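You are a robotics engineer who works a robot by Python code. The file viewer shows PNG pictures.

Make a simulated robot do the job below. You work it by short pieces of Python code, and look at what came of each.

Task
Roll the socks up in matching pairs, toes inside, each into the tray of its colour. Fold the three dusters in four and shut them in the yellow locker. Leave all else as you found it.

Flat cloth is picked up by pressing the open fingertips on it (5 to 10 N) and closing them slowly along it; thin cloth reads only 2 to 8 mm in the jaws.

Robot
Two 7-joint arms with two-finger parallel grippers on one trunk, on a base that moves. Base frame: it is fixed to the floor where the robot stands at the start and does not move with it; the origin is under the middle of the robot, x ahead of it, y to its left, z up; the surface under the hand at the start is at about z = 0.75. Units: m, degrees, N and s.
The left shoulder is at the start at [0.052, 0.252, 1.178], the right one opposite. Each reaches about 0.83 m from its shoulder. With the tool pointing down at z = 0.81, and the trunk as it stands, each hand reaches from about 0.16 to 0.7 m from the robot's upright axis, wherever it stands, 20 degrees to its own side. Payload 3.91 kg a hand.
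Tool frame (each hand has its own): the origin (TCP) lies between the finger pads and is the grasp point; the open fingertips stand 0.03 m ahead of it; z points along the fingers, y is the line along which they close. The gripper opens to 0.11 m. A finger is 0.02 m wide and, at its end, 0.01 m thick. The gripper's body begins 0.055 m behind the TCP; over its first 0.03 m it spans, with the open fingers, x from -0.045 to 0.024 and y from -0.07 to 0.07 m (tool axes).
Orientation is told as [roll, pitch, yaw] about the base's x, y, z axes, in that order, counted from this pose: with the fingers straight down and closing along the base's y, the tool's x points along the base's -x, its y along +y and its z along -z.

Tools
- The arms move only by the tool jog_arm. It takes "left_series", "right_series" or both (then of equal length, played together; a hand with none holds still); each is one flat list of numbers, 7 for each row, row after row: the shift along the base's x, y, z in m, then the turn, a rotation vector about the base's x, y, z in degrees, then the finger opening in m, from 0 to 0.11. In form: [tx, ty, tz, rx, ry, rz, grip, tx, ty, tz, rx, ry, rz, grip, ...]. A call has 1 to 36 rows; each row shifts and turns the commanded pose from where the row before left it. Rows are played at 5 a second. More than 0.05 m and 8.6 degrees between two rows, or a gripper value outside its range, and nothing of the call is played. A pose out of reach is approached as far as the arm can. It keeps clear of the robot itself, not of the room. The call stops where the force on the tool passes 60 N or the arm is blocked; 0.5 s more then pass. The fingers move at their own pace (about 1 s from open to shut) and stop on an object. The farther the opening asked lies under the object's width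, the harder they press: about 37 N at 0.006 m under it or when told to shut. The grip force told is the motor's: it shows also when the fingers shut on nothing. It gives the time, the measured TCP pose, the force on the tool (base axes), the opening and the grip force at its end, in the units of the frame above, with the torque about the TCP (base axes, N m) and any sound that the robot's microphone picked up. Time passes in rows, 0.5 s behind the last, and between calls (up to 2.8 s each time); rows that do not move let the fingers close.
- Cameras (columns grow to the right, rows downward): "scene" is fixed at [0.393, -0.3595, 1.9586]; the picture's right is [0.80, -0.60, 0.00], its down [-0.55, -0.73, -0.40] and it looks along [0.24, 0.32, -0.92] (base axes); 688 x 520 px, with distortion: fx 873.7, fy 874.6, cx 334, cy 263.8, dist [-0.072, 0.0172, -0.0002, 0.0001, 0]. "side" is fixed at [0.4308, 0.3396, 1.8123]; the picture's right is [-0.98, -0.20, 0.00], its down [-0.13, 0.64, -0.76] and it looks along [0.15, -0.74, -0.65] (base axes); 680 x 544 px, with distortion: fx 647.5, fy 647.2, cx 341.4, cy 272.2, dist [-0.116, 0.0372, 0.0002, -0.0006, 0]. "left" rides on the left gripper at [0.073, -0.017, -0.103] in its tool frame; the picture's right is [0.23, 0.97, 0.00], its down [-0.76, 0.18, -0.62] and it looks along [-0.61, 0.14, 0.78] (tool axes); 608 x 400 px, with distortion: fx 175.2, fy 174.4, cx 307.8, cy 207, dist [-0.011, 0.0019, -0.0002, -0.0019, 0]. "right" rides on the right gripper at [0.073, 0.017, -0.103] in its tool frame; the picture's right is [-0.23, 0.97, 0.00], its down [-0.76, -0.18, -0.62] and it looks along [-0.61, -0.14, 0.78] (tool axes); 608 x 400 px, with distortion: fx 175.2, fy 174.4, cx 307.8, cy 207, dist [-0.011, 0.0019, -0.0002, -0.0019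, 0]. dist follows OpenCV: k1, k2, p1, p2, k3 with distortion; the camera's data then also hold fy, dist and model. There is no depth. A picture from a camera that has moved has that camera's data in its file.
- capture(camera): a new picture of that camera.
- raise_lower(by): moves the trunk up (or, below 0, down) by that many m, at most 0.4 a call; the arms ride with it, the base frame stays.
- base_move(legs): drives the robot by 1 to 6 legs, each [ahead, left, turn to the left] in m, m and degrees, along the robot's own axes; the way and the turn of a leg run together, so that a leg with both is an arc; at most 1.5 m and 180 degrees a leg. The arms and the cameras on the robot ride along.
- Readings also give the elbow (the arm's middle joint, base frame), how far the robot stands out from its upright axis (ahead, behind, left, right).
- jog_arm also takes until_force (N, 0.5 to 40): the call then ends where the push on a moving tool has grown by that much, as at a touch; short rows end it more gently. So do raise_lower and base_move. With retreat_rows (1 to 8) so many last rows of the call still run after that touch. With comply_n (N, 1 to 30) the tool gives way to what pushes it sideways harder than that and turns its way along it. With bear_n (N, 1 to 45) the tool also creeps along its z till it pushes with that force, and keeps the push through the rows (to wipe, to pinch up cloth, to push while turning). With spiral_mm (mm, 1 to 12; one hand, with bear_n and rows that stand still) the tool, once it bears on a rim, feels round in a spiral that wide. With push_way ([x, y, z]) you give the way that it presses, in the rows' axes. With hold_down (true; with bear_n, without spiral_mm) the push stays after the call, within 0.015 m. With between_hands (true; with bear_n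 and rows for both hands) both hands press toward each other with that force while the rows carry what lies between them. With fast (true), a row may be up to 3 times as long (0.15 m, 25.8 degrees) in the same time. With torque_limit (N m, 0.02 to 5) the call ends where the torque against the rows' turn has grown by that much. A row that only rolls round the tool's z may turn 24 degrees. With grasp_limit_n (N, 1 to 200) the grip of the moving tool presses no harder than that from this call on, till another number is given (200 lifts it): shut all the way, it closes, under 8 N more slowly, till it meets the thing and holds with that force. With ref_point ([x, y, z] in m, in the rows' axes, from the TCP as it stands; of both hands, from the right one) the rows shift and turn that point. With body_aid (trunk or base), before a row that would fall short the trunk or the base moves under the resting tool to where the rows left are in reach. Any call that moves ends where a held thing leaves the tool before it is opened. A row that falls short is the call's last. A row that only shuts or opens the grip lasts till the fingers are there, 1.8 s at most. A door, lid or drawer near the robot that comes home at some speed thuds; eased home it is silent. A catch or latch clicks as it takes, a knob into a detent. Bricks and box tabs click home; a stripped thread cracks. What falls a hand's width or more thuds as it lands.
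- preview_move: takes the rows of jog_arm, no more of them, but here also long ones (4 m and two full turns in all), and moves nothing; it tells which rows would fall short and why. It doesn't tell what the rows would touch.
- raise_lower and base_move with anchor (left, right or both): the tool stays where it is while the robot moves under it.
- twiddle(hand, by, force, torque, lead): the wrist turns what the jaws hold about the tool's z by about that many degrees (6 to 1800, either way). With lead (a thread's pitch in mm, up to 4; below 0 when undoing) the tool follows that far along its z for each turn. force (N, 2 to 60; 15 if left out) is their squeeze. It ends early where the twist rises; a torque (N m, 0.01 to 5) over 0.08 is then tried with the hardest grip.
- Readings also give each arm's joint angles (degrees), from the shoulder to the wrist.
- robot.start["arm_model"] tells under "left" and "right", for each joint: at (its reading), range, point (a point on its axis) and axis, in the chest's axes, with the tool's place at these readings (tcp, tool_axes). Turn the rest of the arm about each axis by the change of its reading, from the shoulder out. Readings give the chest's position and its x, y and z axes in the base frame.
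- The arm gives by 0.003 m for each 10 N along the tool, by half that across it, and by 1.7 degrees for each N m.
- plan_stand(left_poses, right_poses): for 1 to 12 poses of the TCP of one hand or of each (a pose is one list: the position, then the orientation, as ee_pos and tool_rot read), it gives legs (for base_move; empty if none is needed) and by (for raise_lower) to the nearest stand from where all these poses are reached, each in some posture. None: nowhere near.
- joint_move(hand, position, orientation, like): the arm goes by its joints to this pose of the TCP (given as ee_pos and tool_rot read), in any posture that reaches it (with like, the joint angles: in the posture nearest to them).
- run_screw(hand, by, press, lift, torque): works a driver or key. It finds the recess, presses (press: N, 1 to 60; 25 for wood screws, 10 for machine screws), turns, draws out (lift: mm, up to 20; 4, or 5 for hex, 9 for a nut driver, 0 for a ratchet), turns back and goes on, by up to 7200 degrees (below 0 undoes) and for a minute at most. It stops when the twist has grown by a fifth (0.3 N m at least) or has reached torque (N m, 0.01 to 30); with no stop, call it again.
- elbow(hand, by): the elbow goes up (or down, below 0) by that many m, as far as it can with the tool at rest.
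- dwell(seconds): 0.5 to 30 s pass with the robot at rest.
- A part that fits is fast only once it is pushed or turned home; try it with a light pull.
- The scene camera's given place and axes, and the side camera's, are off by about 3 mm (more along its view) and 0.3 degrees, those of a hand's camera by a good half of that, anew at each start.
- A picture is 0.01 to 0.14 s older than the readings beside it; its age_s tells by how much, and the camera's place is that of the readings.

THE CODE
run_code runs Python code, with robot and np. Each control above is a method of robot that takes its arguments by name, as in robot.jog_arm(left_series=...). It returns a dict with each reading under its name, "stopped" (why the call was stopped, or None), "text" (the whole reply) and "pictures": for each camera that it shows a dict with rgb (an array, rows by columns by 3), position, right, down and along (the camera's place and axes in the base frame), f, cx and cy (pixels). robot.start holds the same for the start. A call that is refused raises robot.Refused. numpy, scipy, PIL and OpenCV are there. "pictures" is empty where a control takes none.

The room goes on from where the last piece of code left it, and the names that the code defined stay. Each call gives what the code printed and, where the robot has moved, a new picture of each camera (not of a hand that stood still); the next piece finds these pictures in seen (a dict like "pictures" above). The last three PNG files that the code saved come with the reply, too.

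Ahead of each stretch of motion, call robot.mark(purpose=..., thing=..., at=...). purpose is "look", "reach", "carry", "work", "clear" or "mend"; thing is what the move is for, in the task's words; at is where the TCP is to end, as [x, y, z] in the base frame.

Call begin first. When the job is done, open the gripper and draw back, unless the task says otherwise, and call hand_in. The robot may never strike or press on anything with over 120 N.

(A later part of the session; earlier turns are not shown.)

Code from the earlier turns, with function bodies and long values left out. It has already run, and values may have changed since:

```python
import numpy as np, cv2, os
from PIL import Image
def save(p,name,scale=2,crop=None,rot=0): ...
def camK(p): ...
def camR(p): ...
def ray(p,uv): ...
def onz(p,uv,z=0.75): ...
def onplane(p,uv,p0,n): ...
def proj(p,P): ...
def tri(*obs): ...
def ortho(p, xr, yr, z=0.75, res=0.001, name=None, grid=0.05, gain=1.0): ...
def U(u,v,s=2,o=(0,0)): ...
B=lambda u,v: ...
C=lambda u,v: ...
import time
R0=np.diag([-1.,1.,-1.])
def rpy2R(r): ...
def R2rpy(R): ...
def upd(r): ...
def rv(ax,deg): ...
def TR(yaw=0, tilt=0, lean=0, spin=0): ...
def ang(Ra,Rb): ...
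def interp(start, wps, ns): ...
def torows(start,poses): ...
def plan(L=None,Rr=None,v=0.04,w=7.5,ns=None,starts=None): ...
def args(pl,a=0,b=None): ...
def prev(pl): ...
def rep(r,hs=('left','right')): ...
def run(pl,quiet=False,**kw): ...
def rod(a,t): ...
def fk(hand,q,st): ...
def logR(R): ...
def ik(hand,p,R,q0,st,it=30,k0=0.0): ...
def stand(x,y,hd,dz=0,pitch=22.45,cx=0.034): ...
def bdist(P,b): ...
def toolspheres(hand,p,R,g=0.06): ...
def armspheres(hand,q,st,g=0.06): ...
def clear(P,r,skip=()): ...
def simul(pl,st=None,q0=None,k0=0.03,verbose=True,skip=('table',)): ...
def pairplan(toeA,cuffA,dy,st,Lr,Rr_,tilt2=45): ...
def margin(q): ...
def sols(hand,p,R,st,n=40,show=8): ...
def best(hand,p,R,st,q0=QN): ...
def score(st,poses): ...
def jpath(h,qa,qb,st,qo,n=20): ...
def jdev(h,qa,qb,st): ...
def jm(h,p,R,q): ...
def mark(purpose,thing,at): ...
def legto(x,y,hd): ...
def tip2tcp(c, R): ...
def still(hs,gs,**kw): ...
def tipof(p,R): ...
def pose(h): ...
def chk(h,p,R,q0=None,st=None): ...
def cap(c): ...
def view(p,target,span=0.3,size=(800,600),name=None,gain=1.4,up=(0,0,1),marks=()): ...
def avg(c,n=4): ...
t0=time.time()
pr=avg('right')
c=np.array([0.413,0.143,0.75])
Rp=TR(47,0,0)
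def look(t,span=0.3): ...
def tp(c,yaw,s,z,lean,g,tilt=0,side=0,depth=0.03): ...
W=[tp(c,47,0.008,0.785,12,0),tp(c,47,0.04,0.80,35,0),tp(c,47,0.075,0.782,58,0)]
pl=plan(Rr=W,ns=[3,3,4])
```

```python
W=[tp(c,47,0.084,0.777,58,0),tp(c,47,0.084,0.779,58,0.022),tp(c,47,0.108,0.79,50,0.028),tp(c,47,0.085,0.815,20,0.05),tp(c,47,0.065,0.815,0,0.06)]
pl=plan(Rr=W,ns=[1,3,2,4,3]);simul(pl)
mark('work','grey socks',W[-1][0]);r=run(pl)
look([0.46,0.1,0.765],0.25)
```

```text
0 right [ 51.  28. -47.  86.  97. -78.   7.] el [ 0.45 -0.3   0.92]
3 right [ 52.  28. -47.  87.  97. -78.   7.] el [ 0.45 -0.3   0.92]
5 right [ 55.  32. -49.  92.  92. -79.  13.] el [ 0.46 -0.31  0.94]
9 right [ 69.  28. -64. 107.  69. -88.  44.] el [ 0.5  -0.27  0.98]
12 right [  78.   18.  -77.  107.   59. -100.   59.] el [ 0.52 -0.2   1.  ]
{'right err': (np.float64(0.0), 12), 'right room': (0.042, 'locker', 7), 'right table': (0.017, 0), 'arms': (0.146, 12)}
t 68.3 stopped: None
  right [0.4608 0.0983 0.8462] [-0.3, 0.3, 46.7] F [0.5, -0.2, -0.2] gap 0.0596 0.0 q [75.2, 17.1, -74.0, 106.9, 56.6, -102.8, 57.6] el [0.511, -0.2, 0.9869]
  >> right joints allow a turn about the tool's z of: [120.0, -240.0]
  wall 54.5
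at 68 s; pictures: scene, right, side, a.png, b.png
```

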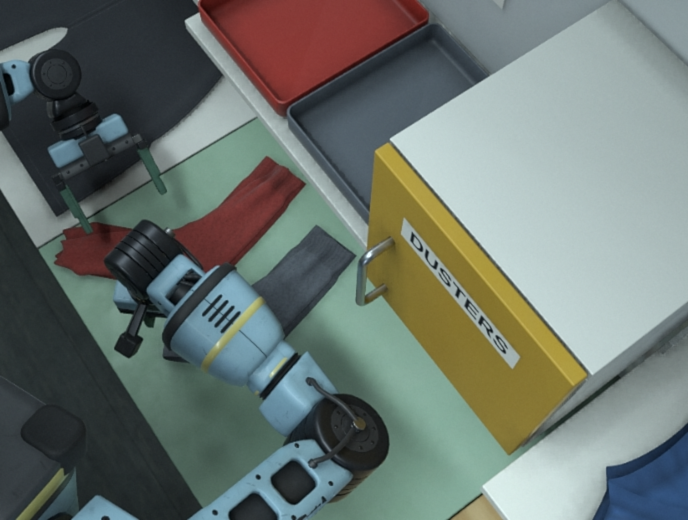

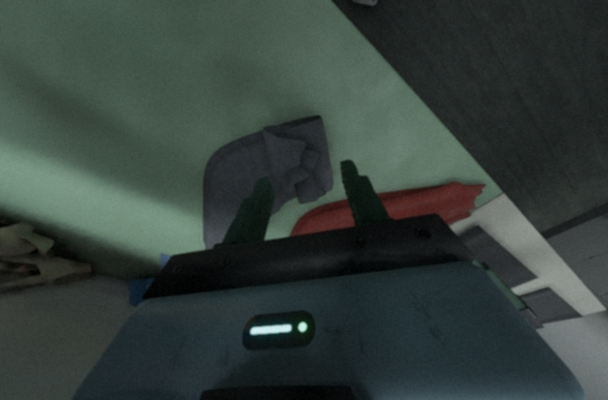

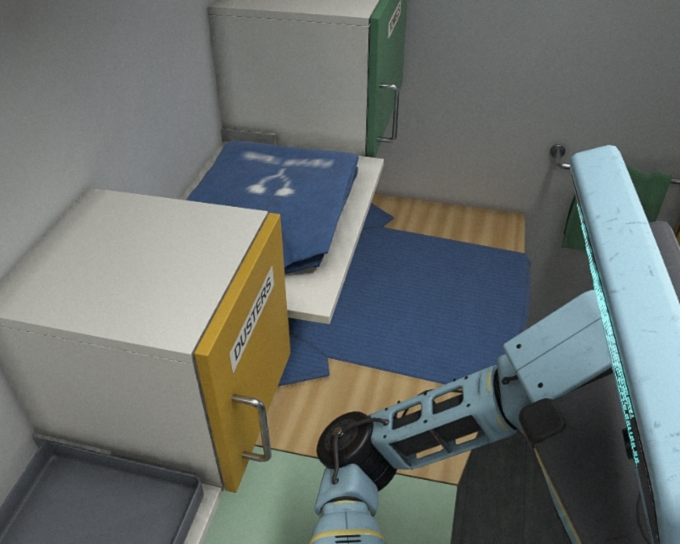

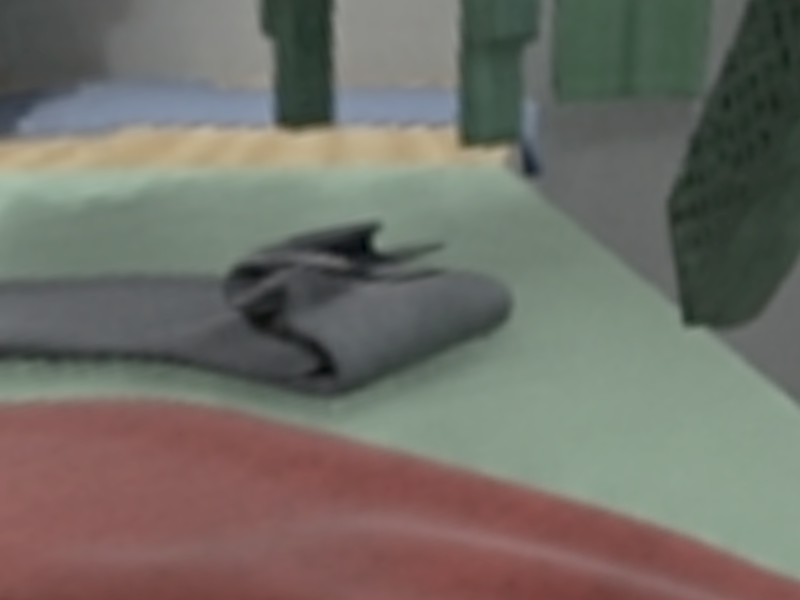

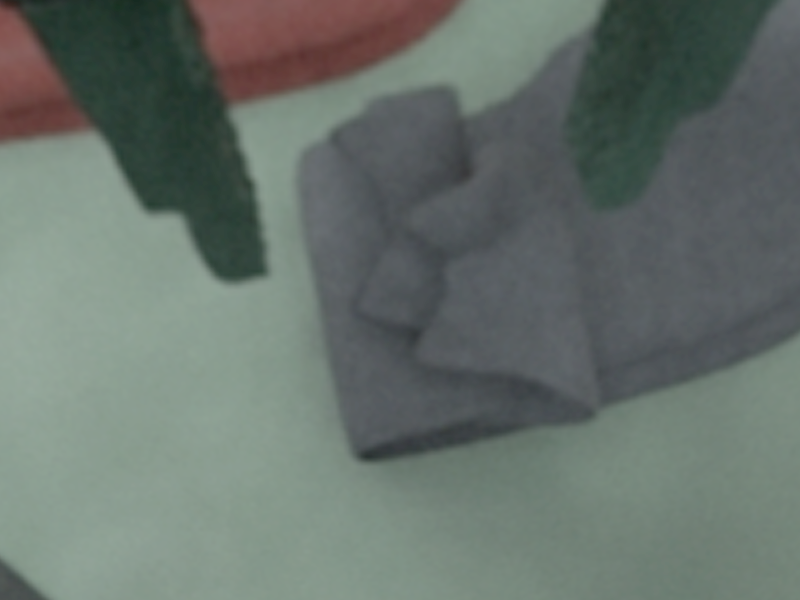

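```python
pr=avg('right');ortho(pr,(0.35,0.65),(-0.05,0.25),z=0.762,name='o2.png',res=0.0004,gain=1.6,grid=0.02)
```

```text
at 68 s; pictures: o2.png
```

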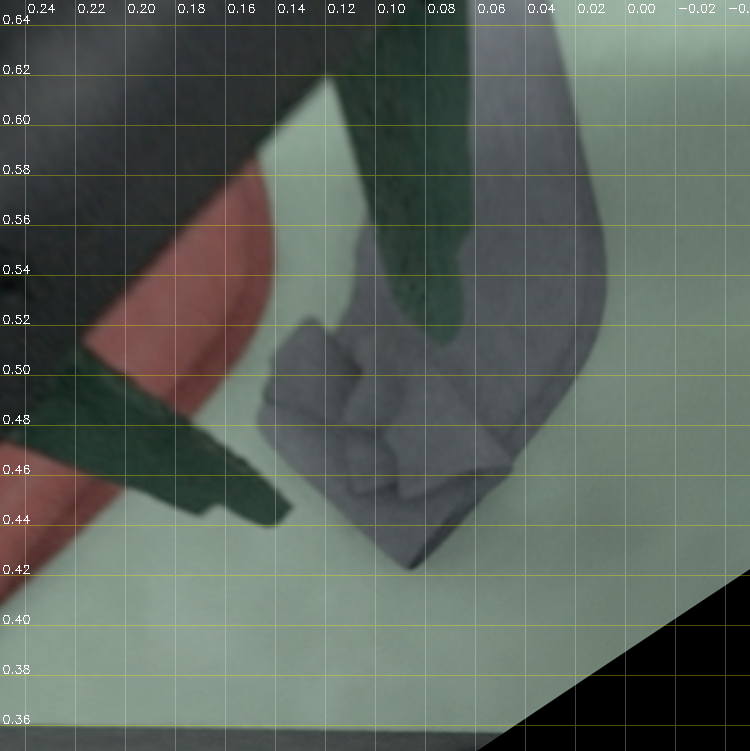

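```python
c=np.array([0.452,0.117])
W=[tp(c,47,0.012,0.79,-20,0.047),tp(c,47,0.017,0.763,-20,0.047),tp(c,47,0.012,0.760,-20,0.015),tp(c,47,0.011,0.760,-20,0.0)]
pl=plan(Rr=W,ns=[4,3,4,4]);simul(pl)
mark('work','grey socks',W[-1][0]);r=run(pl)
look([0.46,0.1,0.765],0.25)
```

```text
3 right [  84.    6.  -92.   97.   54. -107.   67.] el [ 0.51 -0.13  1.02]
6 right [  85.    6.  -97.   94.   54. -102.   68.] el [ 0.51 -0.13  1.02]
10 right [  87.    5.  -99.   93.   56. -100.   69.] el [ 0.51 -0.12  1.03]
14 right [  88.    5. -101.   93.   57.  -99.   70.] el [ 0.52 -0.12  1.03]
{'right err': (np.float64(0.0), 14), 'right room': (0.043, 'handle', 14), 'right table': (0.069, 10), 'arms': (0.096, 11)}
t 76.8 stopped: None
  right [0.4522 0.1176 0.7891] [-20.3, 0.2, 47.2] F [1.4, -0.7, 5.4] gap 0.0081 36.6 q [86.5, 4.6, -99.0, 93.1, 56.1, -100.2, 68.7] el [0.5129, -0.12, 1.0271]
  >> right joints allow a turn about the tool's z of: [120.0, -250.0]
  wall 189.2
at 77 s; pictures: scene, right, side, a.png, b.png
```

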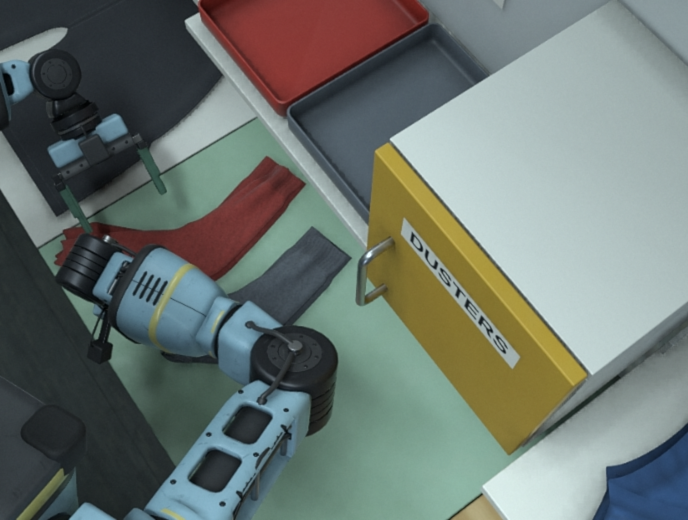

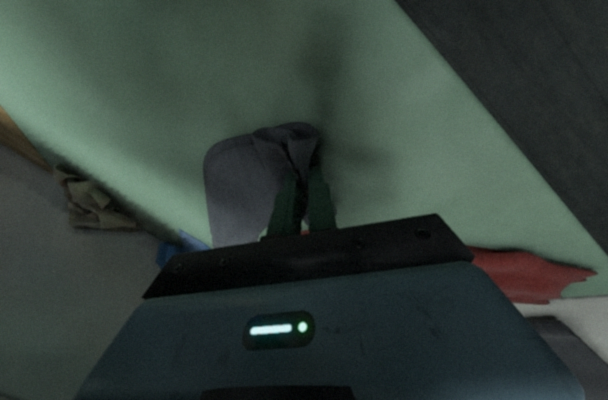

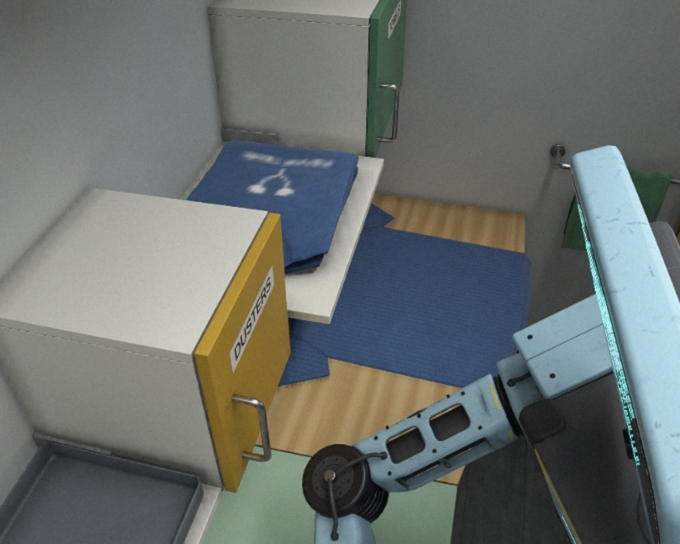

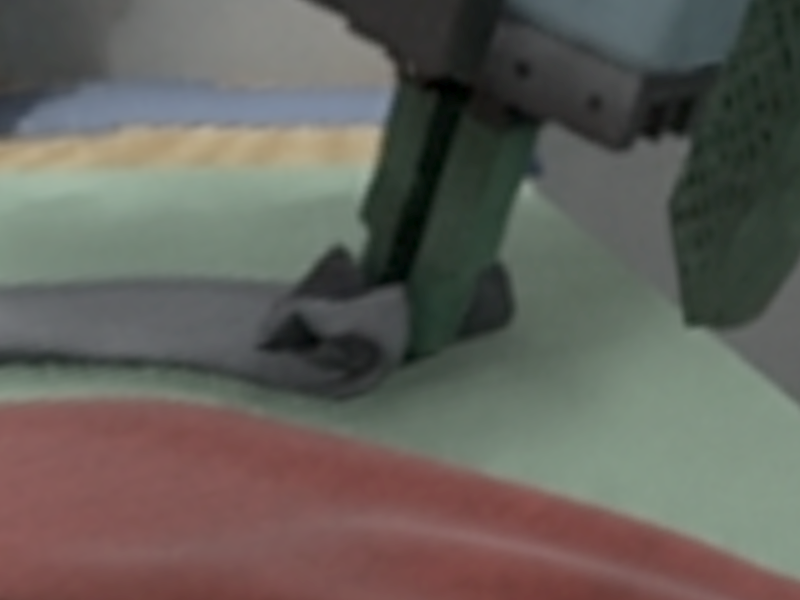

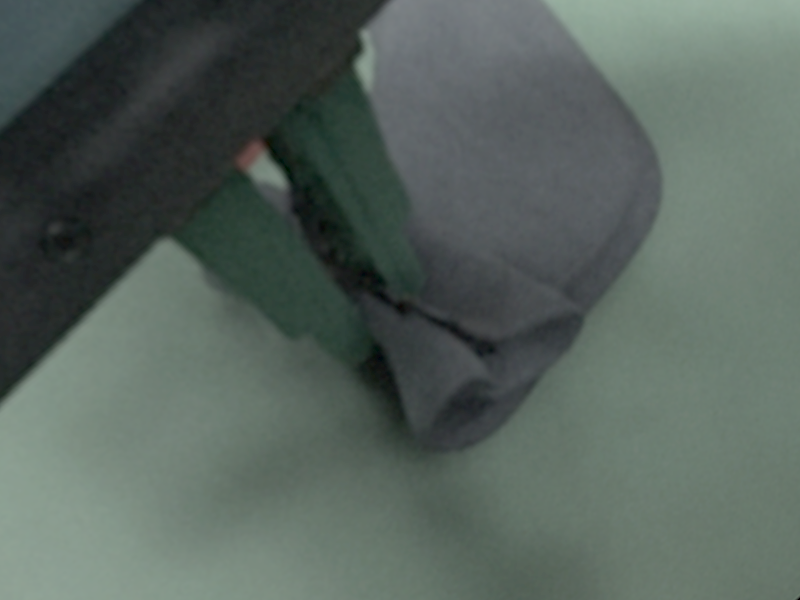

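```python
W=[tp(c,47,0.018,0.785,-2,0),tp(c,49,0.045,0.797,30,0),tp(c,52,0.078,0.780,62,0)]
pl=plan(Rr=W,ns=[3,4,5]);simul(pl)
mark('work','grey socks',W[-1][0]);r=run(pl)
look([0.49,0.08,0.77],0.25)
```

```text
2 right [ 86.  17. -91. 102.  63. -89.  62.] el [ 0.54 -0.19  1.03]
6 right [ 77.  33. -76. 100.  85. -70.  33.] el [ 0.53 -0.29  1.01]
11 right [ 64.  31. -61.  72. 115. -79.  -7.] el [ 0.49 -0.29  0.96]
{'right err': (np.float64(0.0), 11), 'right room': (0.031, 'locker', 7), 'right table': (0.012, 11), 'arms': (0.106, 0)}
t 79.9 stopped: None
  right [0.5338 0.0524 0.7945] [62.2, -0.3, 52.0] F [1.8, -0.3, 1.6] gap 0.0076 37.1 q [65.2, 31.2, -63.3, 72.6, 116.8, -77.5, -8.4] el [0.4951, -0.2939, 0.9688]
  >> right joints allow a turn about the tool's z of: [200.0, -160.0]
  wall 76.8
at 80 s; pictures: scene, right, side, a.png, b.png
```

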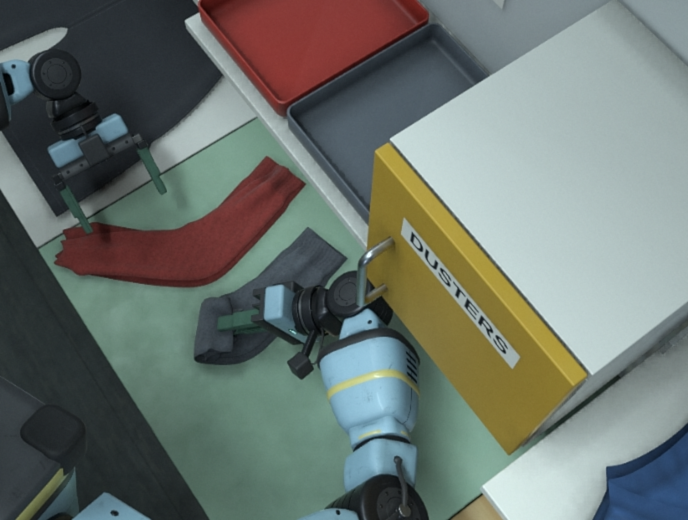

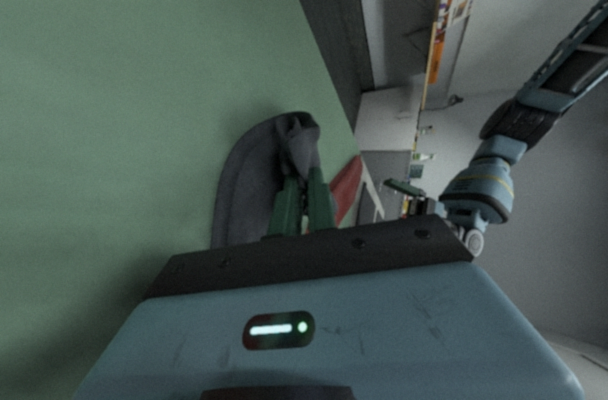

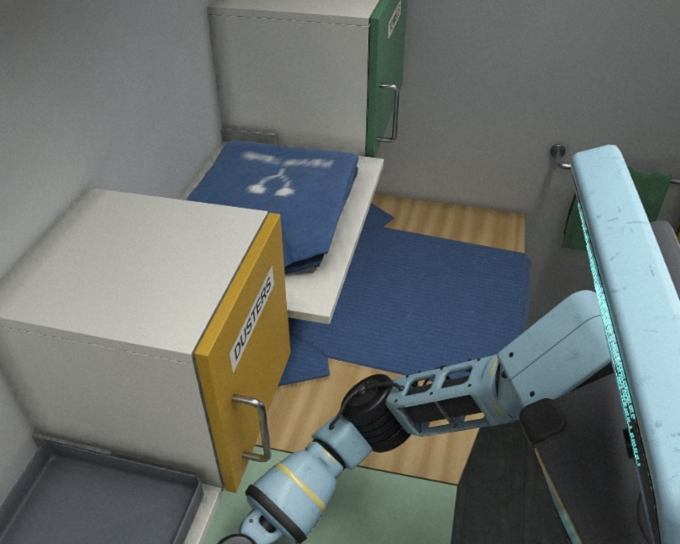

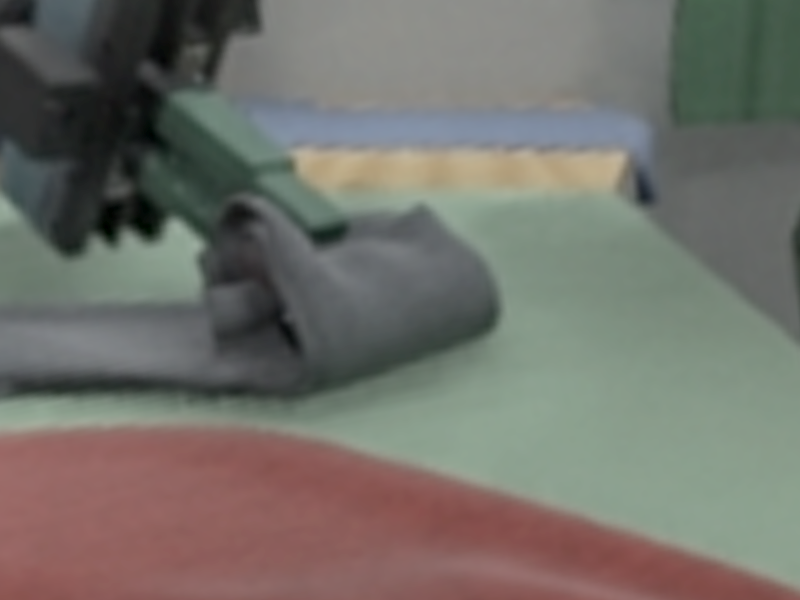

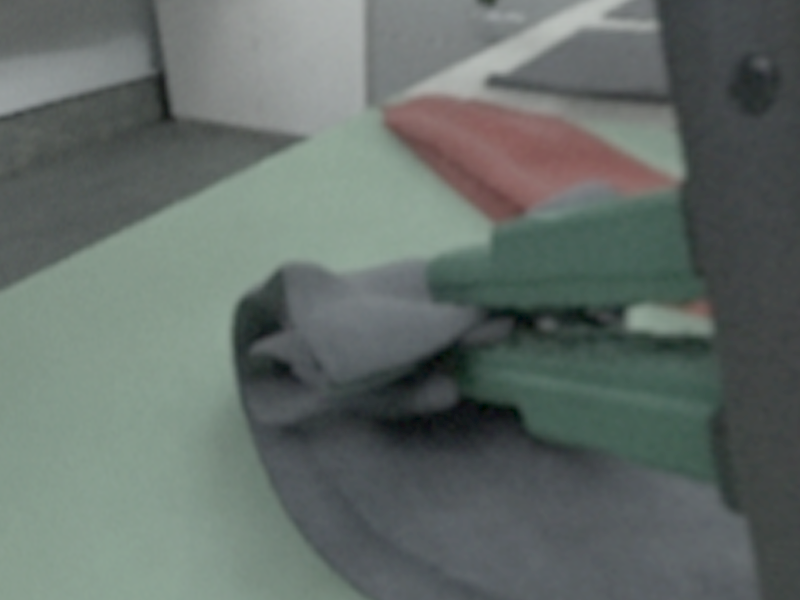

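```python
c2=(np.array(pose('right')[0])+0.03*pose('right')[1][:,2])[:2];print(c2)
W=[tp(c2,64,0.006,0.777,60,0,side=-0.004),tp(c2,64,0.006,0.779,60,0.024,side=-0.004),tp(c2,64,0.028,0.792,54,0.03),tp(c2,64,-0.005,0.815,20,0.05),tp(c2,64,-0.02,0.812,-2,0.06)]
pl=plan(Rr=W,ns=[2,3,2,5,3]);simul(pl)
```

```text
[0.51293332 0.0687958 ]
1 right [ 70.  25. -65.  63. 114. -89. -15.] el [ 0.51 -0.25  0.98]
4 right [ 69.  25. -63.  63. 112. -90. -15.] el [ 0.5  -0.25  0.97]
6 right [ 72.  27. -63.  66. 109. -90. -12.] el [ 0.51 -0.26  0.99]
11 right [ 80.  30. -75.  98.  81. -84.  23.] el [ 0.54 -0.27  1.02]
14 right [ 86.  23. -85. 106.  63. -92.  41.] el [ 0.54 -0.22  1.04]
{'right err': (np.float64(0.0), 14), 'right room': (0.0, 'locker', 9), 'right table': (0.012, 0), 'arms': (0.171, 14)}
at 80 s; pictures: none, as the robot has not moved
```

```python
def TR2(yaw,tilt,lean): return rv([0,0,1],yaw)@rv([1,0,0],lean)@rv([0,1,0],-tilt)@R0
def tp(c,yaw,s,z,lean,g,tilt=0,side=0,depth=0.03):
    d=np.array([np.cos(np.radians(yaw-90)),np.sin(np.radians(yaw-90)),0]);n=np.array([-d[1],d[0],0]);R=TR2(yaw,tilt,lean)
    return (np.array([c[0],c[1],z])+s*d+side*n-depth*R[:,2],R,g)
W=[tp(c2,64,0.006,0.777,60,0,side=-0.004),tp(c2,64,0.006,0.779,60,0.024,side=-0.004),tp(c2,64,0.026,0.792,58,0.03,8),tp(c2,58,-0.005,0.808,28,0.05,25,side=-0.01),tp(c2,62,-0.03,0.808,-2,0.06,22,side=-0.015)]
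pl=plan(Rr=W,ns=[2,3,2,5,4]);simul(pl)
```

```text
1 right [ 70.  25. -65.  63. 114. -89. -15.] el [ 0.51 -0.25  0.98]
4 right [ 69.  25. -63.  63. 112. -90. -15.] el [ 0.5  -0.25  0.97]
6 right [ 67.  30. -59.  70. 112. -84. -12.] el [ 0.5  -0.29  0.97]
11 right [ 61.  45. -64. 115.  67. -58.  30.] el [ 0.48 -0.37  0.99]
15 right [ 68.  33. -76. 125.  36. -85.  44.] el [ 0.5  -0.3   0.98]
{'right err': (np.float64(0.0), 15), 'right room': (0.031, 'locker', 8), 'right table': (0.012, 0), 'arms': (0.21, 15)}
at 80 s; pictures: none, as the robot has not moved
```

```python
mark('work','grey socks',W[-1][0]);r=run(pl)
def look(t,span=0.25,z=0.765):
    view(avg('left',2),t,span,name='a.png',size=(700,500));global pr;pr=avg('right',3)
    ortho(pr,(t[0]-0.12,t[0]+0.16),(t[1]-0.14,t[1]+0.14),z=z,name='o2.png',res=0.0004,gain=1.6,grid=0.02)
look([0.5,0.07,0.765])
```

```text
t 84.0 stopped: None
  right [0.4736 0.0601 0.8359] [-2.2, -21.8, 62.8] F [1.0, 0.6, 0.9] gap 0.0608 0.0 q [74.3, 33.9, -82.6, 124.4, 38.3, -82.1, 48.2] el [0.517, -0.2969, 1.0011]
  >> right joints allow a turn about the tool's z of: [190.0, -280.0]
  wall 61.1
at 84 s; pictures: scene, right, side, a.png, o2.png
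```

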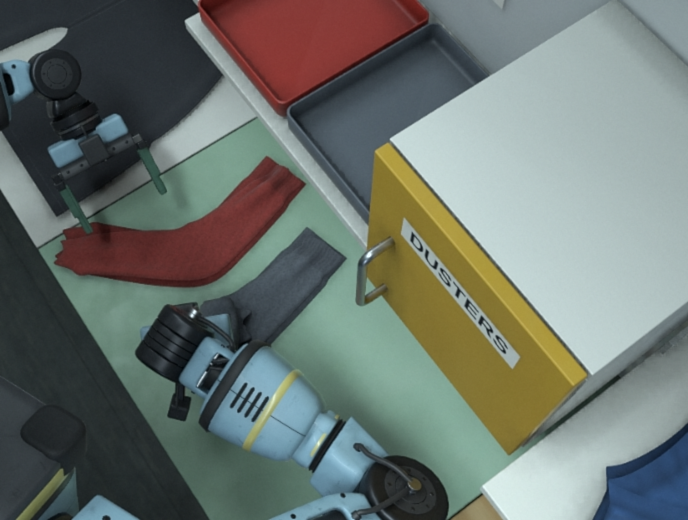

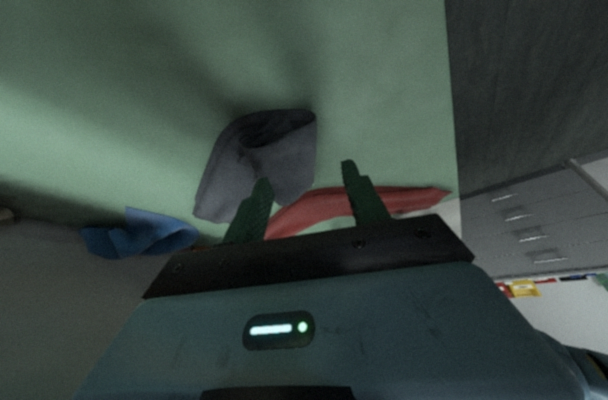

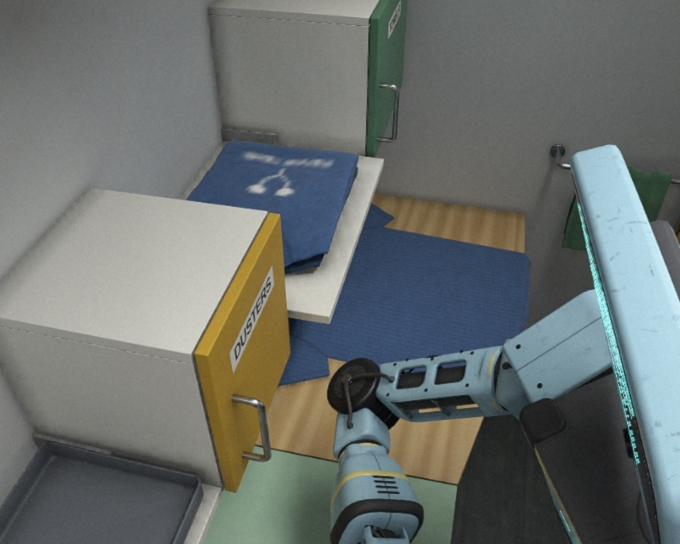

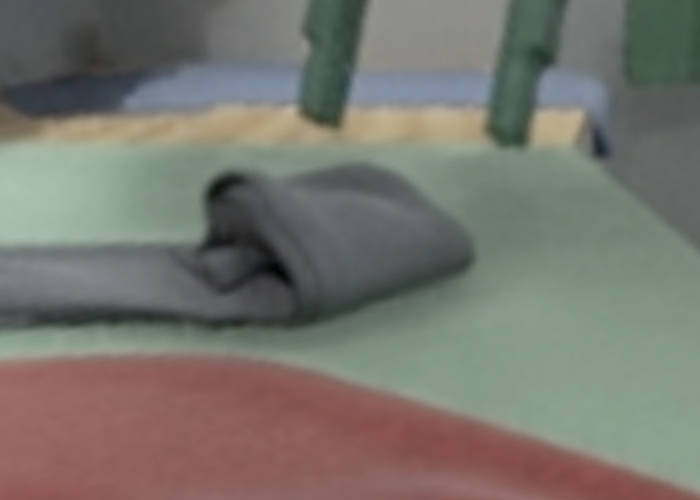

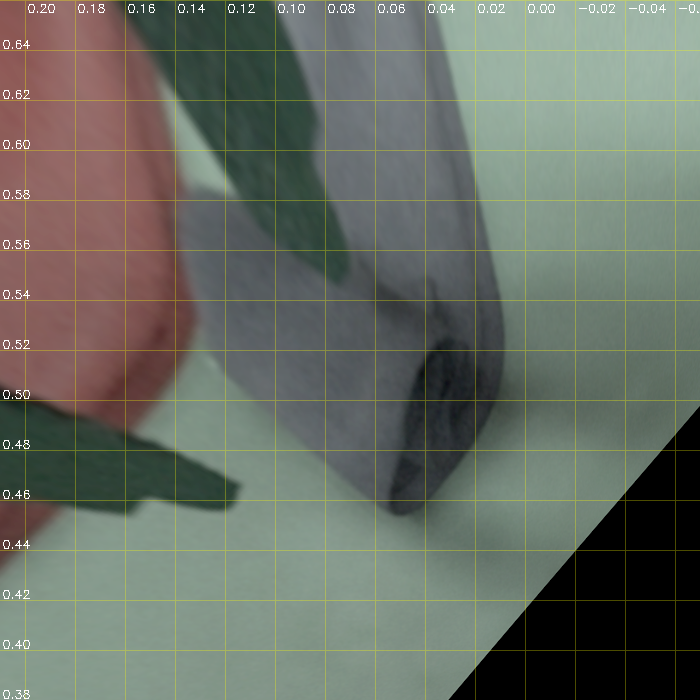

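```python
c=np.array([0.487,0.089])
W1=[tp(c,52,0.018,0.795,-22,0.056,15),tp(c,52,0.022,0.767,-22,0.056,15),tp(c,52,0.018,0.763,-22,0.018,15),tp(c,52,0.017,0.763,-22,0.0,15)]
c3=np.array([0.499,0.078])+0.06*np.array([-0.975,-0.22])
W2=[tp(c3,56,0.0,0.778,-15,0,15),tp(c3,70,0.012,0.80,8,0,15),tp(c3,76,0.04,0.808,35,0,12),tp(c3+0.072*np.array([0.97,-0.24]),90,0,0.787,62,0,8)]
pl=plan(Rr=W1+W2,ns=[3,3,4,3,3,4,4,5]);simul(pl)
```

```text
2 right [  78.   18.  -90.  112.   32. -105.   58.] el [ 0.52 -0.2   1.  ]
5 right [  77.   19.  -92.  109.   30. -100.   58.] el [ 0.51 -0.21  0.99]
9 right [  77.   18.  -93.  109.   30. -100.   59.] el [ 0.51 -0.21  0.99]
12 right [  77.   18.  -93.  109.   30. -100.   59.] el [ 0.51 -0.2   0.99]
15 right [  75.   21.  -93.  121.   32. -101.   62.] el [ 0.51 -0.22  0.98]
19 right [ 76.  36. -83. 122.  55. -76.  38.] el [ 0.52 -0.31  1.01]
23 right [ 75.  38. -73. 100.  94. -72.   4.] el [ 0.52 -0.32  1.01]
28 right [  76.   18.  -72.   51.  115. -103.  -32.] el [ 0.52 -0.21  0.99]
{'right err': (np.float64(0.0), 28), 'right room': (0.016, 'locker', 24), 'right table': (0.018, 28), 'arms': (0.152, 9)}
at 84 s; pictures: none, as the robot has not moved
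```

```python
c3=np.array([0.499,0.078])+0.08*np.array([-0.975,-0.2])
W2=[tp(c3,56,0.0,0.778,-15,0,15),tp(c3,68,0.012,0.798,8,0,20),tp(c3,74,0.04,0.804,35,0,20),tp(c3+0.072*np.array([0.97,-0.24]),90,0,0.787,62,0,10)]
pl=plan(Rr=W1+W2,ns=[3,3,4,3,3,4,4,5]);simul(pl)
pl=plan(Rr=W1,ns=[3,3,4,3])
mark('work','grey socks',W1[-1][0]);r=run(pl)
look([0.5,0.07,0.765])
```

```text
2 right [  78.   18.  -90.  112.   32. -105.   58.] el [ 0.52 -0.2   1.  ]
5 right [  77.   19.  -92.  109.   30. -100.   58.] el [ 0.51 -0.21  0.99]
9 right [  77.   18.  -93.  109.   30. -100.   59.] el [ 0.51 -0.21  0.99]
12 right [  77.   18.  -93.  109.   30. -100.   59.] el [ 0.51 -0.2   0.99]
15 right [  74.   20.  -95.  122.   31. -103.   65.] el [ 0.51 -0.22  0.98]
19 right [ 74.  38. -85. 127.  46. -73.  45.] el [ 0.51 -0.32  1.  ]
23 right [ 72.  44. -76. 110.  90. -59.   8.] el [ 0.51 -0.36  1.02]
28 right [ 74.  23. -73.  60. 117. -98. -28.] el [ 0.52 -0.23  0.99]
{'right err': (np.float64(0.0), 28), 'right room': (0.034, 'locker', 25), 'right table': (0.018, 28), 'arms': (0.152, 9)}
t 92.2 stopped: None
  right [0.4872 0.0794 0.7903] [-22.7, -14.3, 57.4] F [0.7, 0.0, 3.6] gap 0.0095 36.7 q [75.4, 18.1, -91.2, 108.8, 28.4, -101.2, 57.7] el [0.5079, -0.207, 0.9811]
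  >> right joints allow a turn about the tool's z of: [170.0, -270.0]
  wall 142.3
at 92 s; pictures: scene, right, side, a.png, o2.png
```

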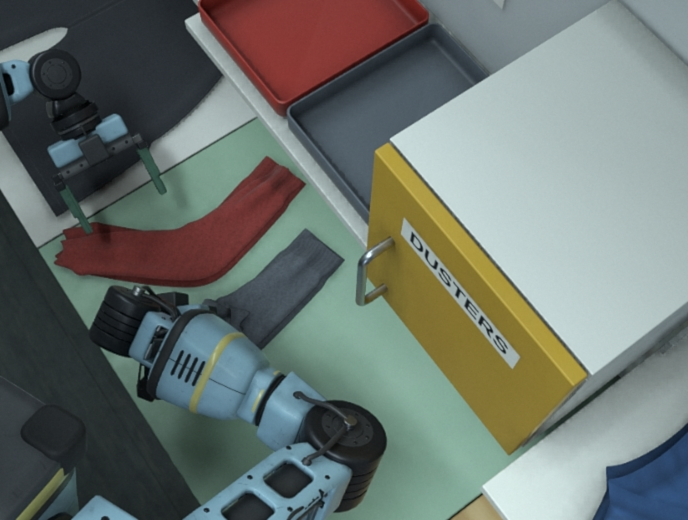

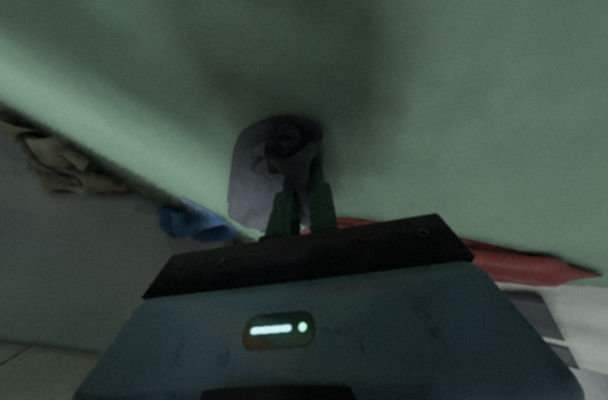

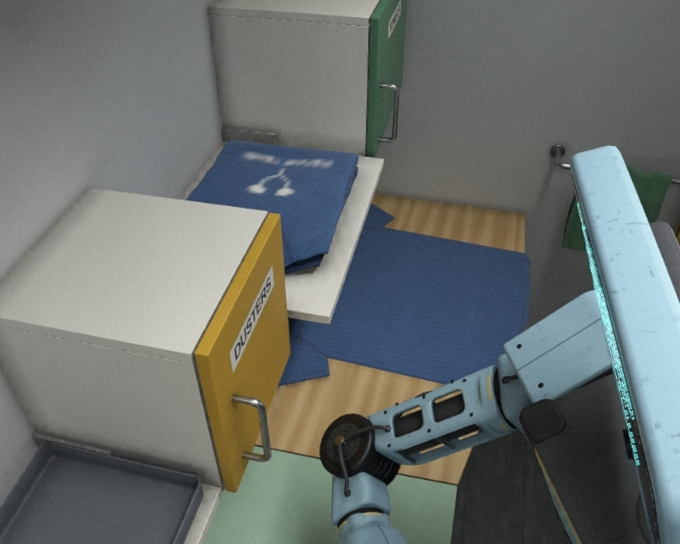

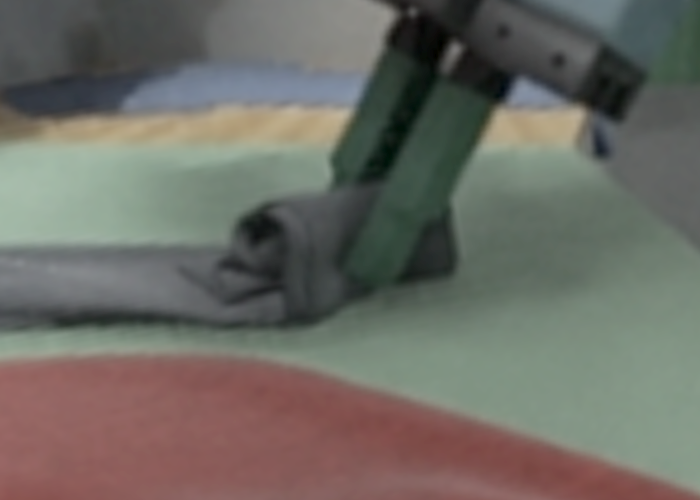

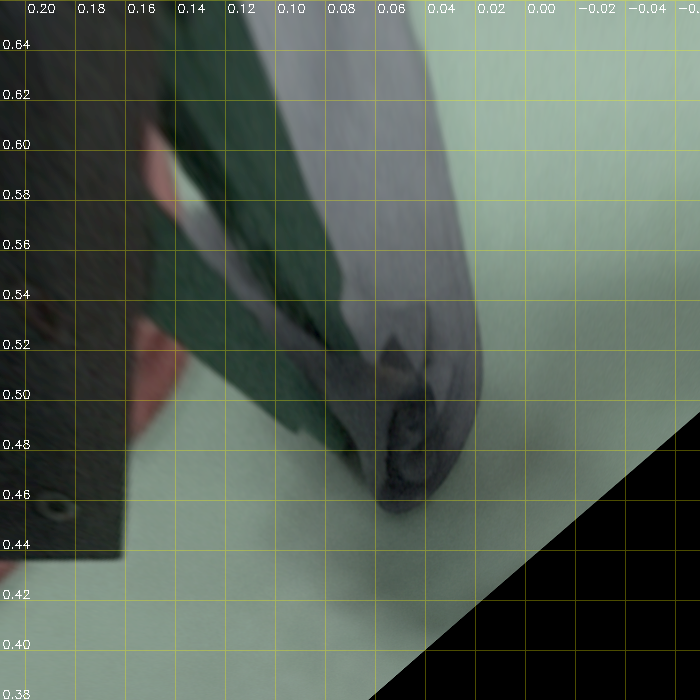

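```python
pl=plan(Rr=W2,ns=[3,4,4,5])
mark('work','grey socks',W2[-1][0]);r=run(pl)
view(avg('left',2),[0.49,0.05,0.78],0.25,name='a.png',size=(700,500));view(avg('right',3),[0.49,0.045,0.78],0.2,name='b.png',size=(700,500),gain=1.7)
```

```text
t 95.8 stopped: None
  right [0.5162 0.0402 0.8006] [62.8, -4.6, 81.2] F [1.3, -0.2, 0.5] gap 0.009 36.0 q [74.9, 22.7, -74.4, 60.1, 118.4, -97.8, -28.8] el [0.5172, -0.232, 0.9911]
  >> right joints allow a turn about the tool's z of: [220.0, -140.0]
  wall 87.5
at 96 s; pictures: scene, right, side, a.png, b.png
```

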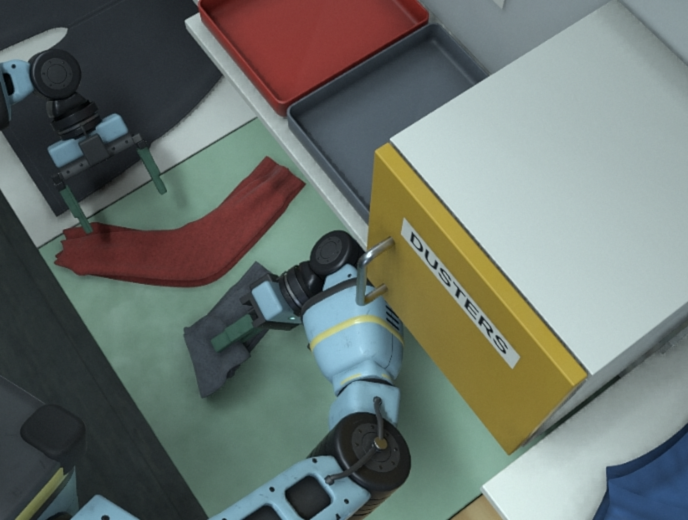

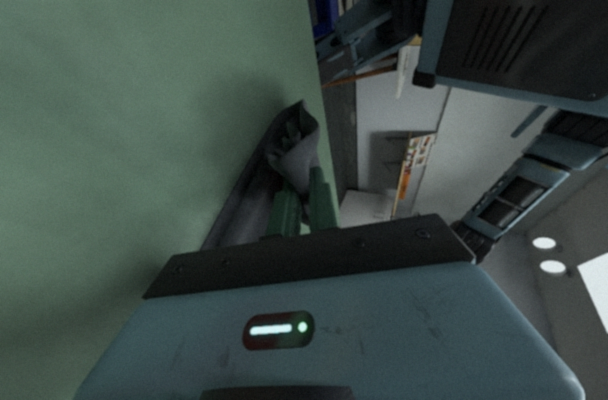

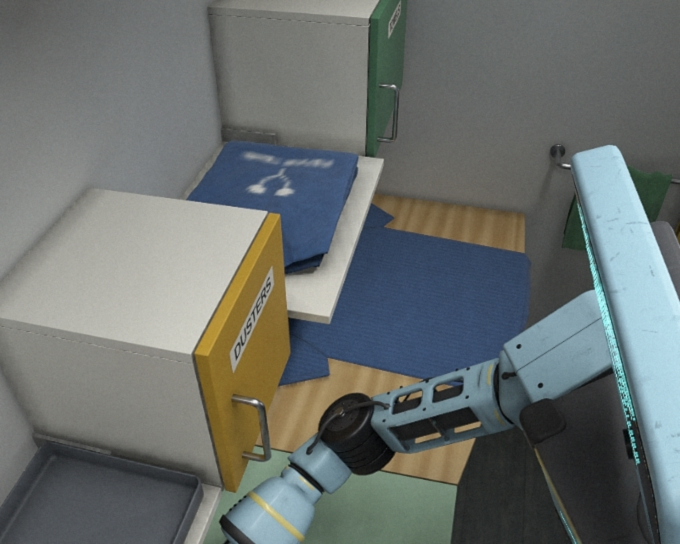

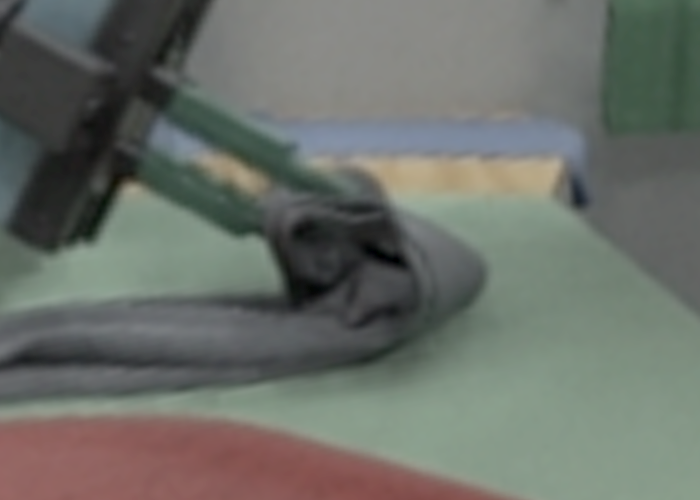

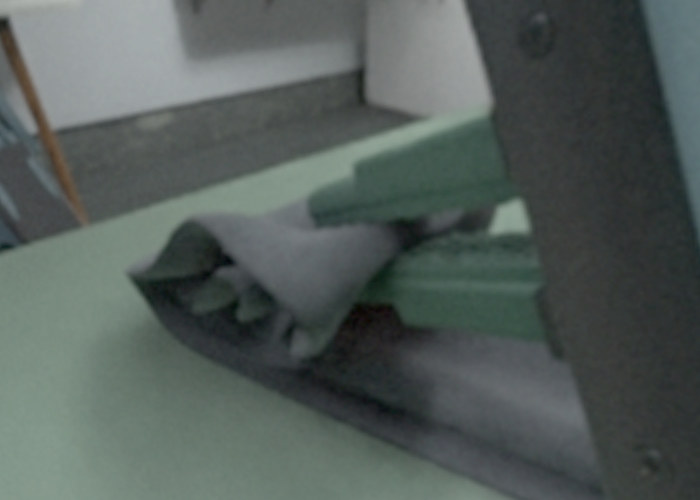

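```python
def tipxy(h='right'): p,R=pose(h);return (p+0.03*R[:,2])[:2]
c2=tipxy();print(c2)
W=[tp(c2,95,0.004,0.781,60,0,10),tp(c2,95,0.004,0.783,60,0.026,10),tp(c2,92,0.028,0.797,58,0.034,14),tp(c2,80,-0.002,0.812,28,0.055,28,side=-0.012),tp(c2,92,-0.025,0.812,-4,0.064,22,side=-0.015)]
pl=plan(Rr=W,ns=[1,3,2,5,5]);simul(pl)
```

```text
[0.48999985 0.04536886]
0 right [  77.   20.  -76.   57.  115. -100.  -33.] el [ 0.52 -0.21  1.  ]
3 right [  76.   20.  -75.   57.  115. -101.  -32.] el [ 0.52 -0.21  0.99]
5 right [ 76.  24. -72.  60. 116. -97. -30.] el [ 0.52 -0.24  1.  ]
10 right [ 66.  49. -68. 113.  85. -59.   1.] el [ 0.49 -0.38  1.01]
15 right [ 70.  44. -77. 130.  47. -74.  12.] el [ 0.5  -0.36  1.01]
{'right err': (np.float64(0.0), 15), 'right room': (0.019, 'locker', 8), 'right table': (0.015, 0), 'arms': (0.201, 0)}
at 96 s; pictures: none, as the robot has not moved
```

```python
W=[tp(c2,93,0.004,0.781,60,0,10),tp(c2,93,0.004,0.783,60,0.026,10),tp(c2,88,0.026,0.796,58,0.034,20),tp(c2,78,0.008,0.81,42,0.048,32,side=-0.015),tp(c2,80,-0.012,0.812,20,0.058,30,side=-0.018),tp(c2,92,-0.025,0.812,-4,0.064,22,side=-0.015)]
pl=plan(Rr=W,ns=[1,3,2,3,3,4]);simul(pl)
mark('work','grey socks',W[-1][0]);r=run(pl)
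look([0.49,0.05,0.77],z=0.77)
```

```text
0 right [ 76.  21. -75.  58. 116. -99. -31.] el [ 0.52 -0.22  0.99]
3 right [ 76.  21. -74.  59. 115. -99. -31.] el [ 0.52 -0.22  0.99]
5 right [ 71.  30. -67.  69. 117. -89. -26.] el [ 0.51 -0.28  0.99]
9 right [ 59.  49. -61. 104. 102. -58. -10.] el [ 0.47 -0.39  1.  ]
12 right [ 62.  50. -67. 121.  71. -58.   8.] el [ 0.48 -0.4   1.01]
16 right [ 67.  44. -74. 130.  47. -75.  10.] el [ 0.5  -0.36  1.  ]
{'right err': (np.float64(0.0), 16), 'right room': (0.04, 'locker', 7), 'right table': (0.015, 0), 'arms': (0.205, 0)}
t 99.9 stopped: None
  right [0.465  0.0171 0.8406] [-4.7, -21.7, 93.9] F [1.0, 0.5, 0.7] gap 0.0644 0.1 q [75.0, 45.1, -82.8, 129.6, 47.9, -71.1, 14.3] el [0.5142, -0.357, 1.0261]
  >> right joints allow a turn about the tool's z of: [220.0, -240.0]
  wall 67.3
at 100 s; pictures: scene, right, side, a.png, o2.png
```

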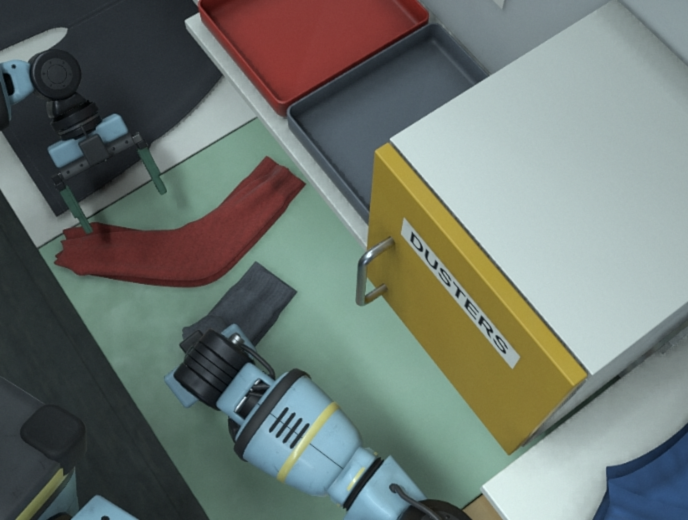

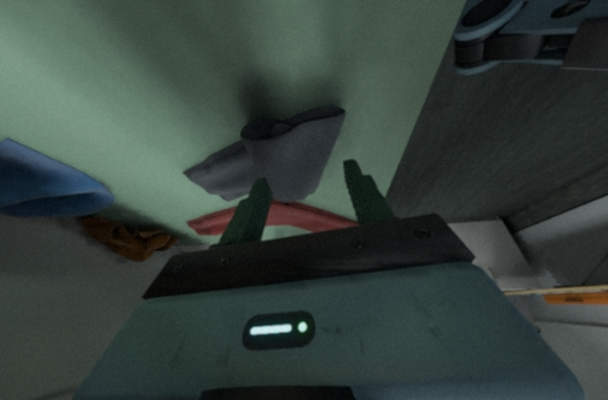

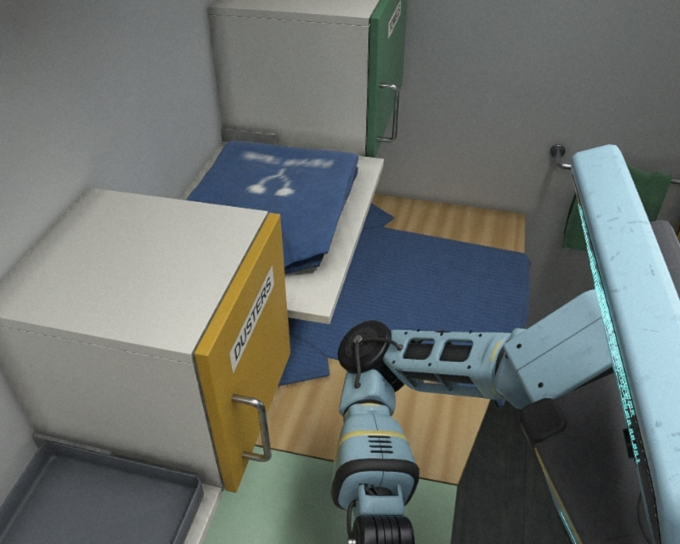

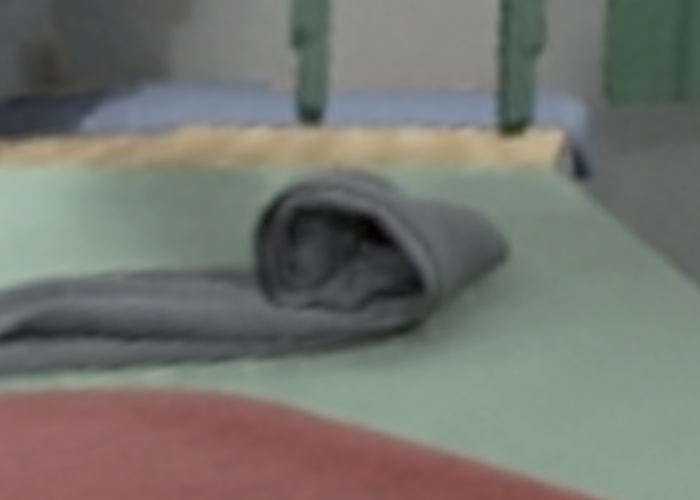

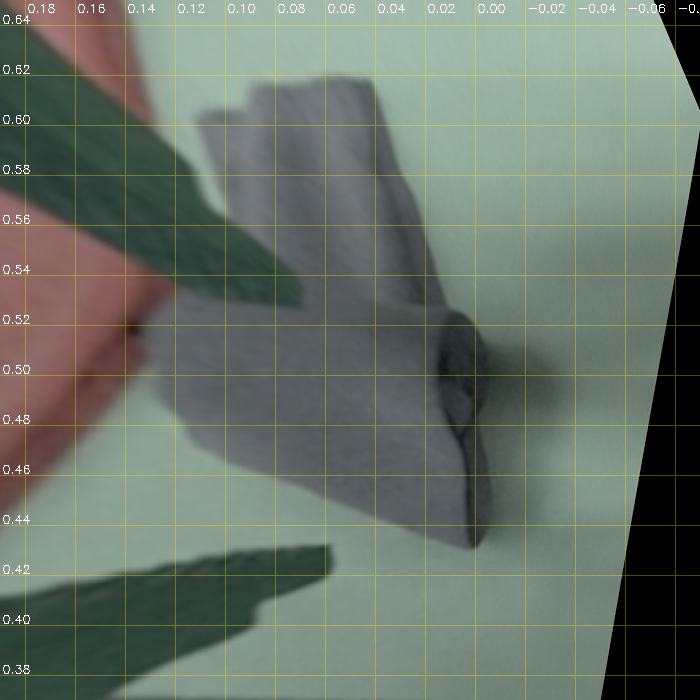

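```python
print(onz(seen['scene'],(257,262),0.756),onz(seen['scene'],(297,291),0.756))
c=np.array([0.448,0.054])
W1=[tp(c,88,0.026,0.80,-20,0.074,15),tp(c,88,0.030,0.769,-20,0.074,15),tp(c,88,0.032,0.764,-20,0.02,15),tp(c,88,0.032,0.764,-20,0.0,15)]
c3=np.array([0.48,0.053])+0.065*np.array([-0.97,-0.24])
W2=[tp(c3,90,0.0,0.78,-15,0,15),tp(c3,92,0.012,0.802,8,0,20),tp(c3,95,0.04,0.81,35,0,22),tp(c3+0.075*np.array([0.97,0.24]),100,0,0.788,62,0,12)]
pl=plan(Rr=W1+W2,ns=[3,3,4,3,3,4,4,5]);simul(pl)
```

```text
[0.61792505 0.13420306 0.756     ] [0.63862539 0.06004918 0.756     ]
2 right [ 74.  32. -88. 127.  28. -90.  25.] el [ 0.52 -0.29  1.  ]
5 right [ 71.  32. -89. 123.  25. -86.  23.] el [ 0.5  -0.29  0.98]
9 right [ 69.  32. -87. 122.  24. -86.  22.] el [ 0.5  -0.3   0.97]
12 right [ 67.  32. -86. 122.  23. -86.  21.] el [ 0.49 -0.3   0.97]
15 right [ 64.  32. -86. 132.  25. -92.  23.] el [ 0.48 -0.3   0.96]
19 right [ 66.  41. -74. 126.  58. -76.  10.] el [ 0.5  -0.34  0.99]
23 right [ 68.  38. -67. 102.  95. -77. -12.] el [ 0.5  -0.33  0.99]
28 right [  76.   16.  -72.   52.  112. -106.  -34.] el [ 0.51 -0.19  0.99]
{'right err': (np.float64(0.0), 28), 'right room': (0.029, 'locker', 24), 'right table': (0.018, 28), 'arms': (0.185, 28)}
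at 100 s; pictures: none, as the robot has not moved
```

```python
c3=np.array([0.48,0.053])+0.075*np.array([-0.97,-0.24])
W2=[tp(c3,90,0.0,0.78,-15,0,15),tp(c3,92,0.012,0.802,8,0,22),tp(c3,94,0.04,0.81,35,0,25),tp(c3+0.075*np.array([0.97,0.24]),100,0,0.788,62,0,14)]
pl=plan(Rr=W1+W2,ns=[3,3,4,3,3,4,4,5]);simul(pl,verbose=False)
mark('work','grey socks',W2[-1][0]);r=run(pl)
view(avg('left',2),[0.48,0.05,0.78],0.25,name='a.png',size=(700,500));view(avg('right',3),[0.48,0.045,0.78],0.2,name='b.png',size=(700,500),gain=1.7)
```

```text
{'right err': (np.float64(0.0), 28), 'right room': (0.036, 'locker', 25), 'right table': (0.018, 28), 'arms': (0.19, 28)}
t 107.1 stopped: None
  right [0.5065 0.0497 0.8005] [62.9, -6.4, 87.4] F [1.3, -0.9, 0.2] gap 0.0118 33.0 q [76.9, 19.3, -77.6, 57.5, 118.6, -100.1, -33.2] el [0.5178, -0.21, 0.994]
  >> right joints allow a turn about the tool's z of: [220.0, -140.0]
  wall 137.6
at 107 s; pictures: scene, right, side, a.png, b.png
```

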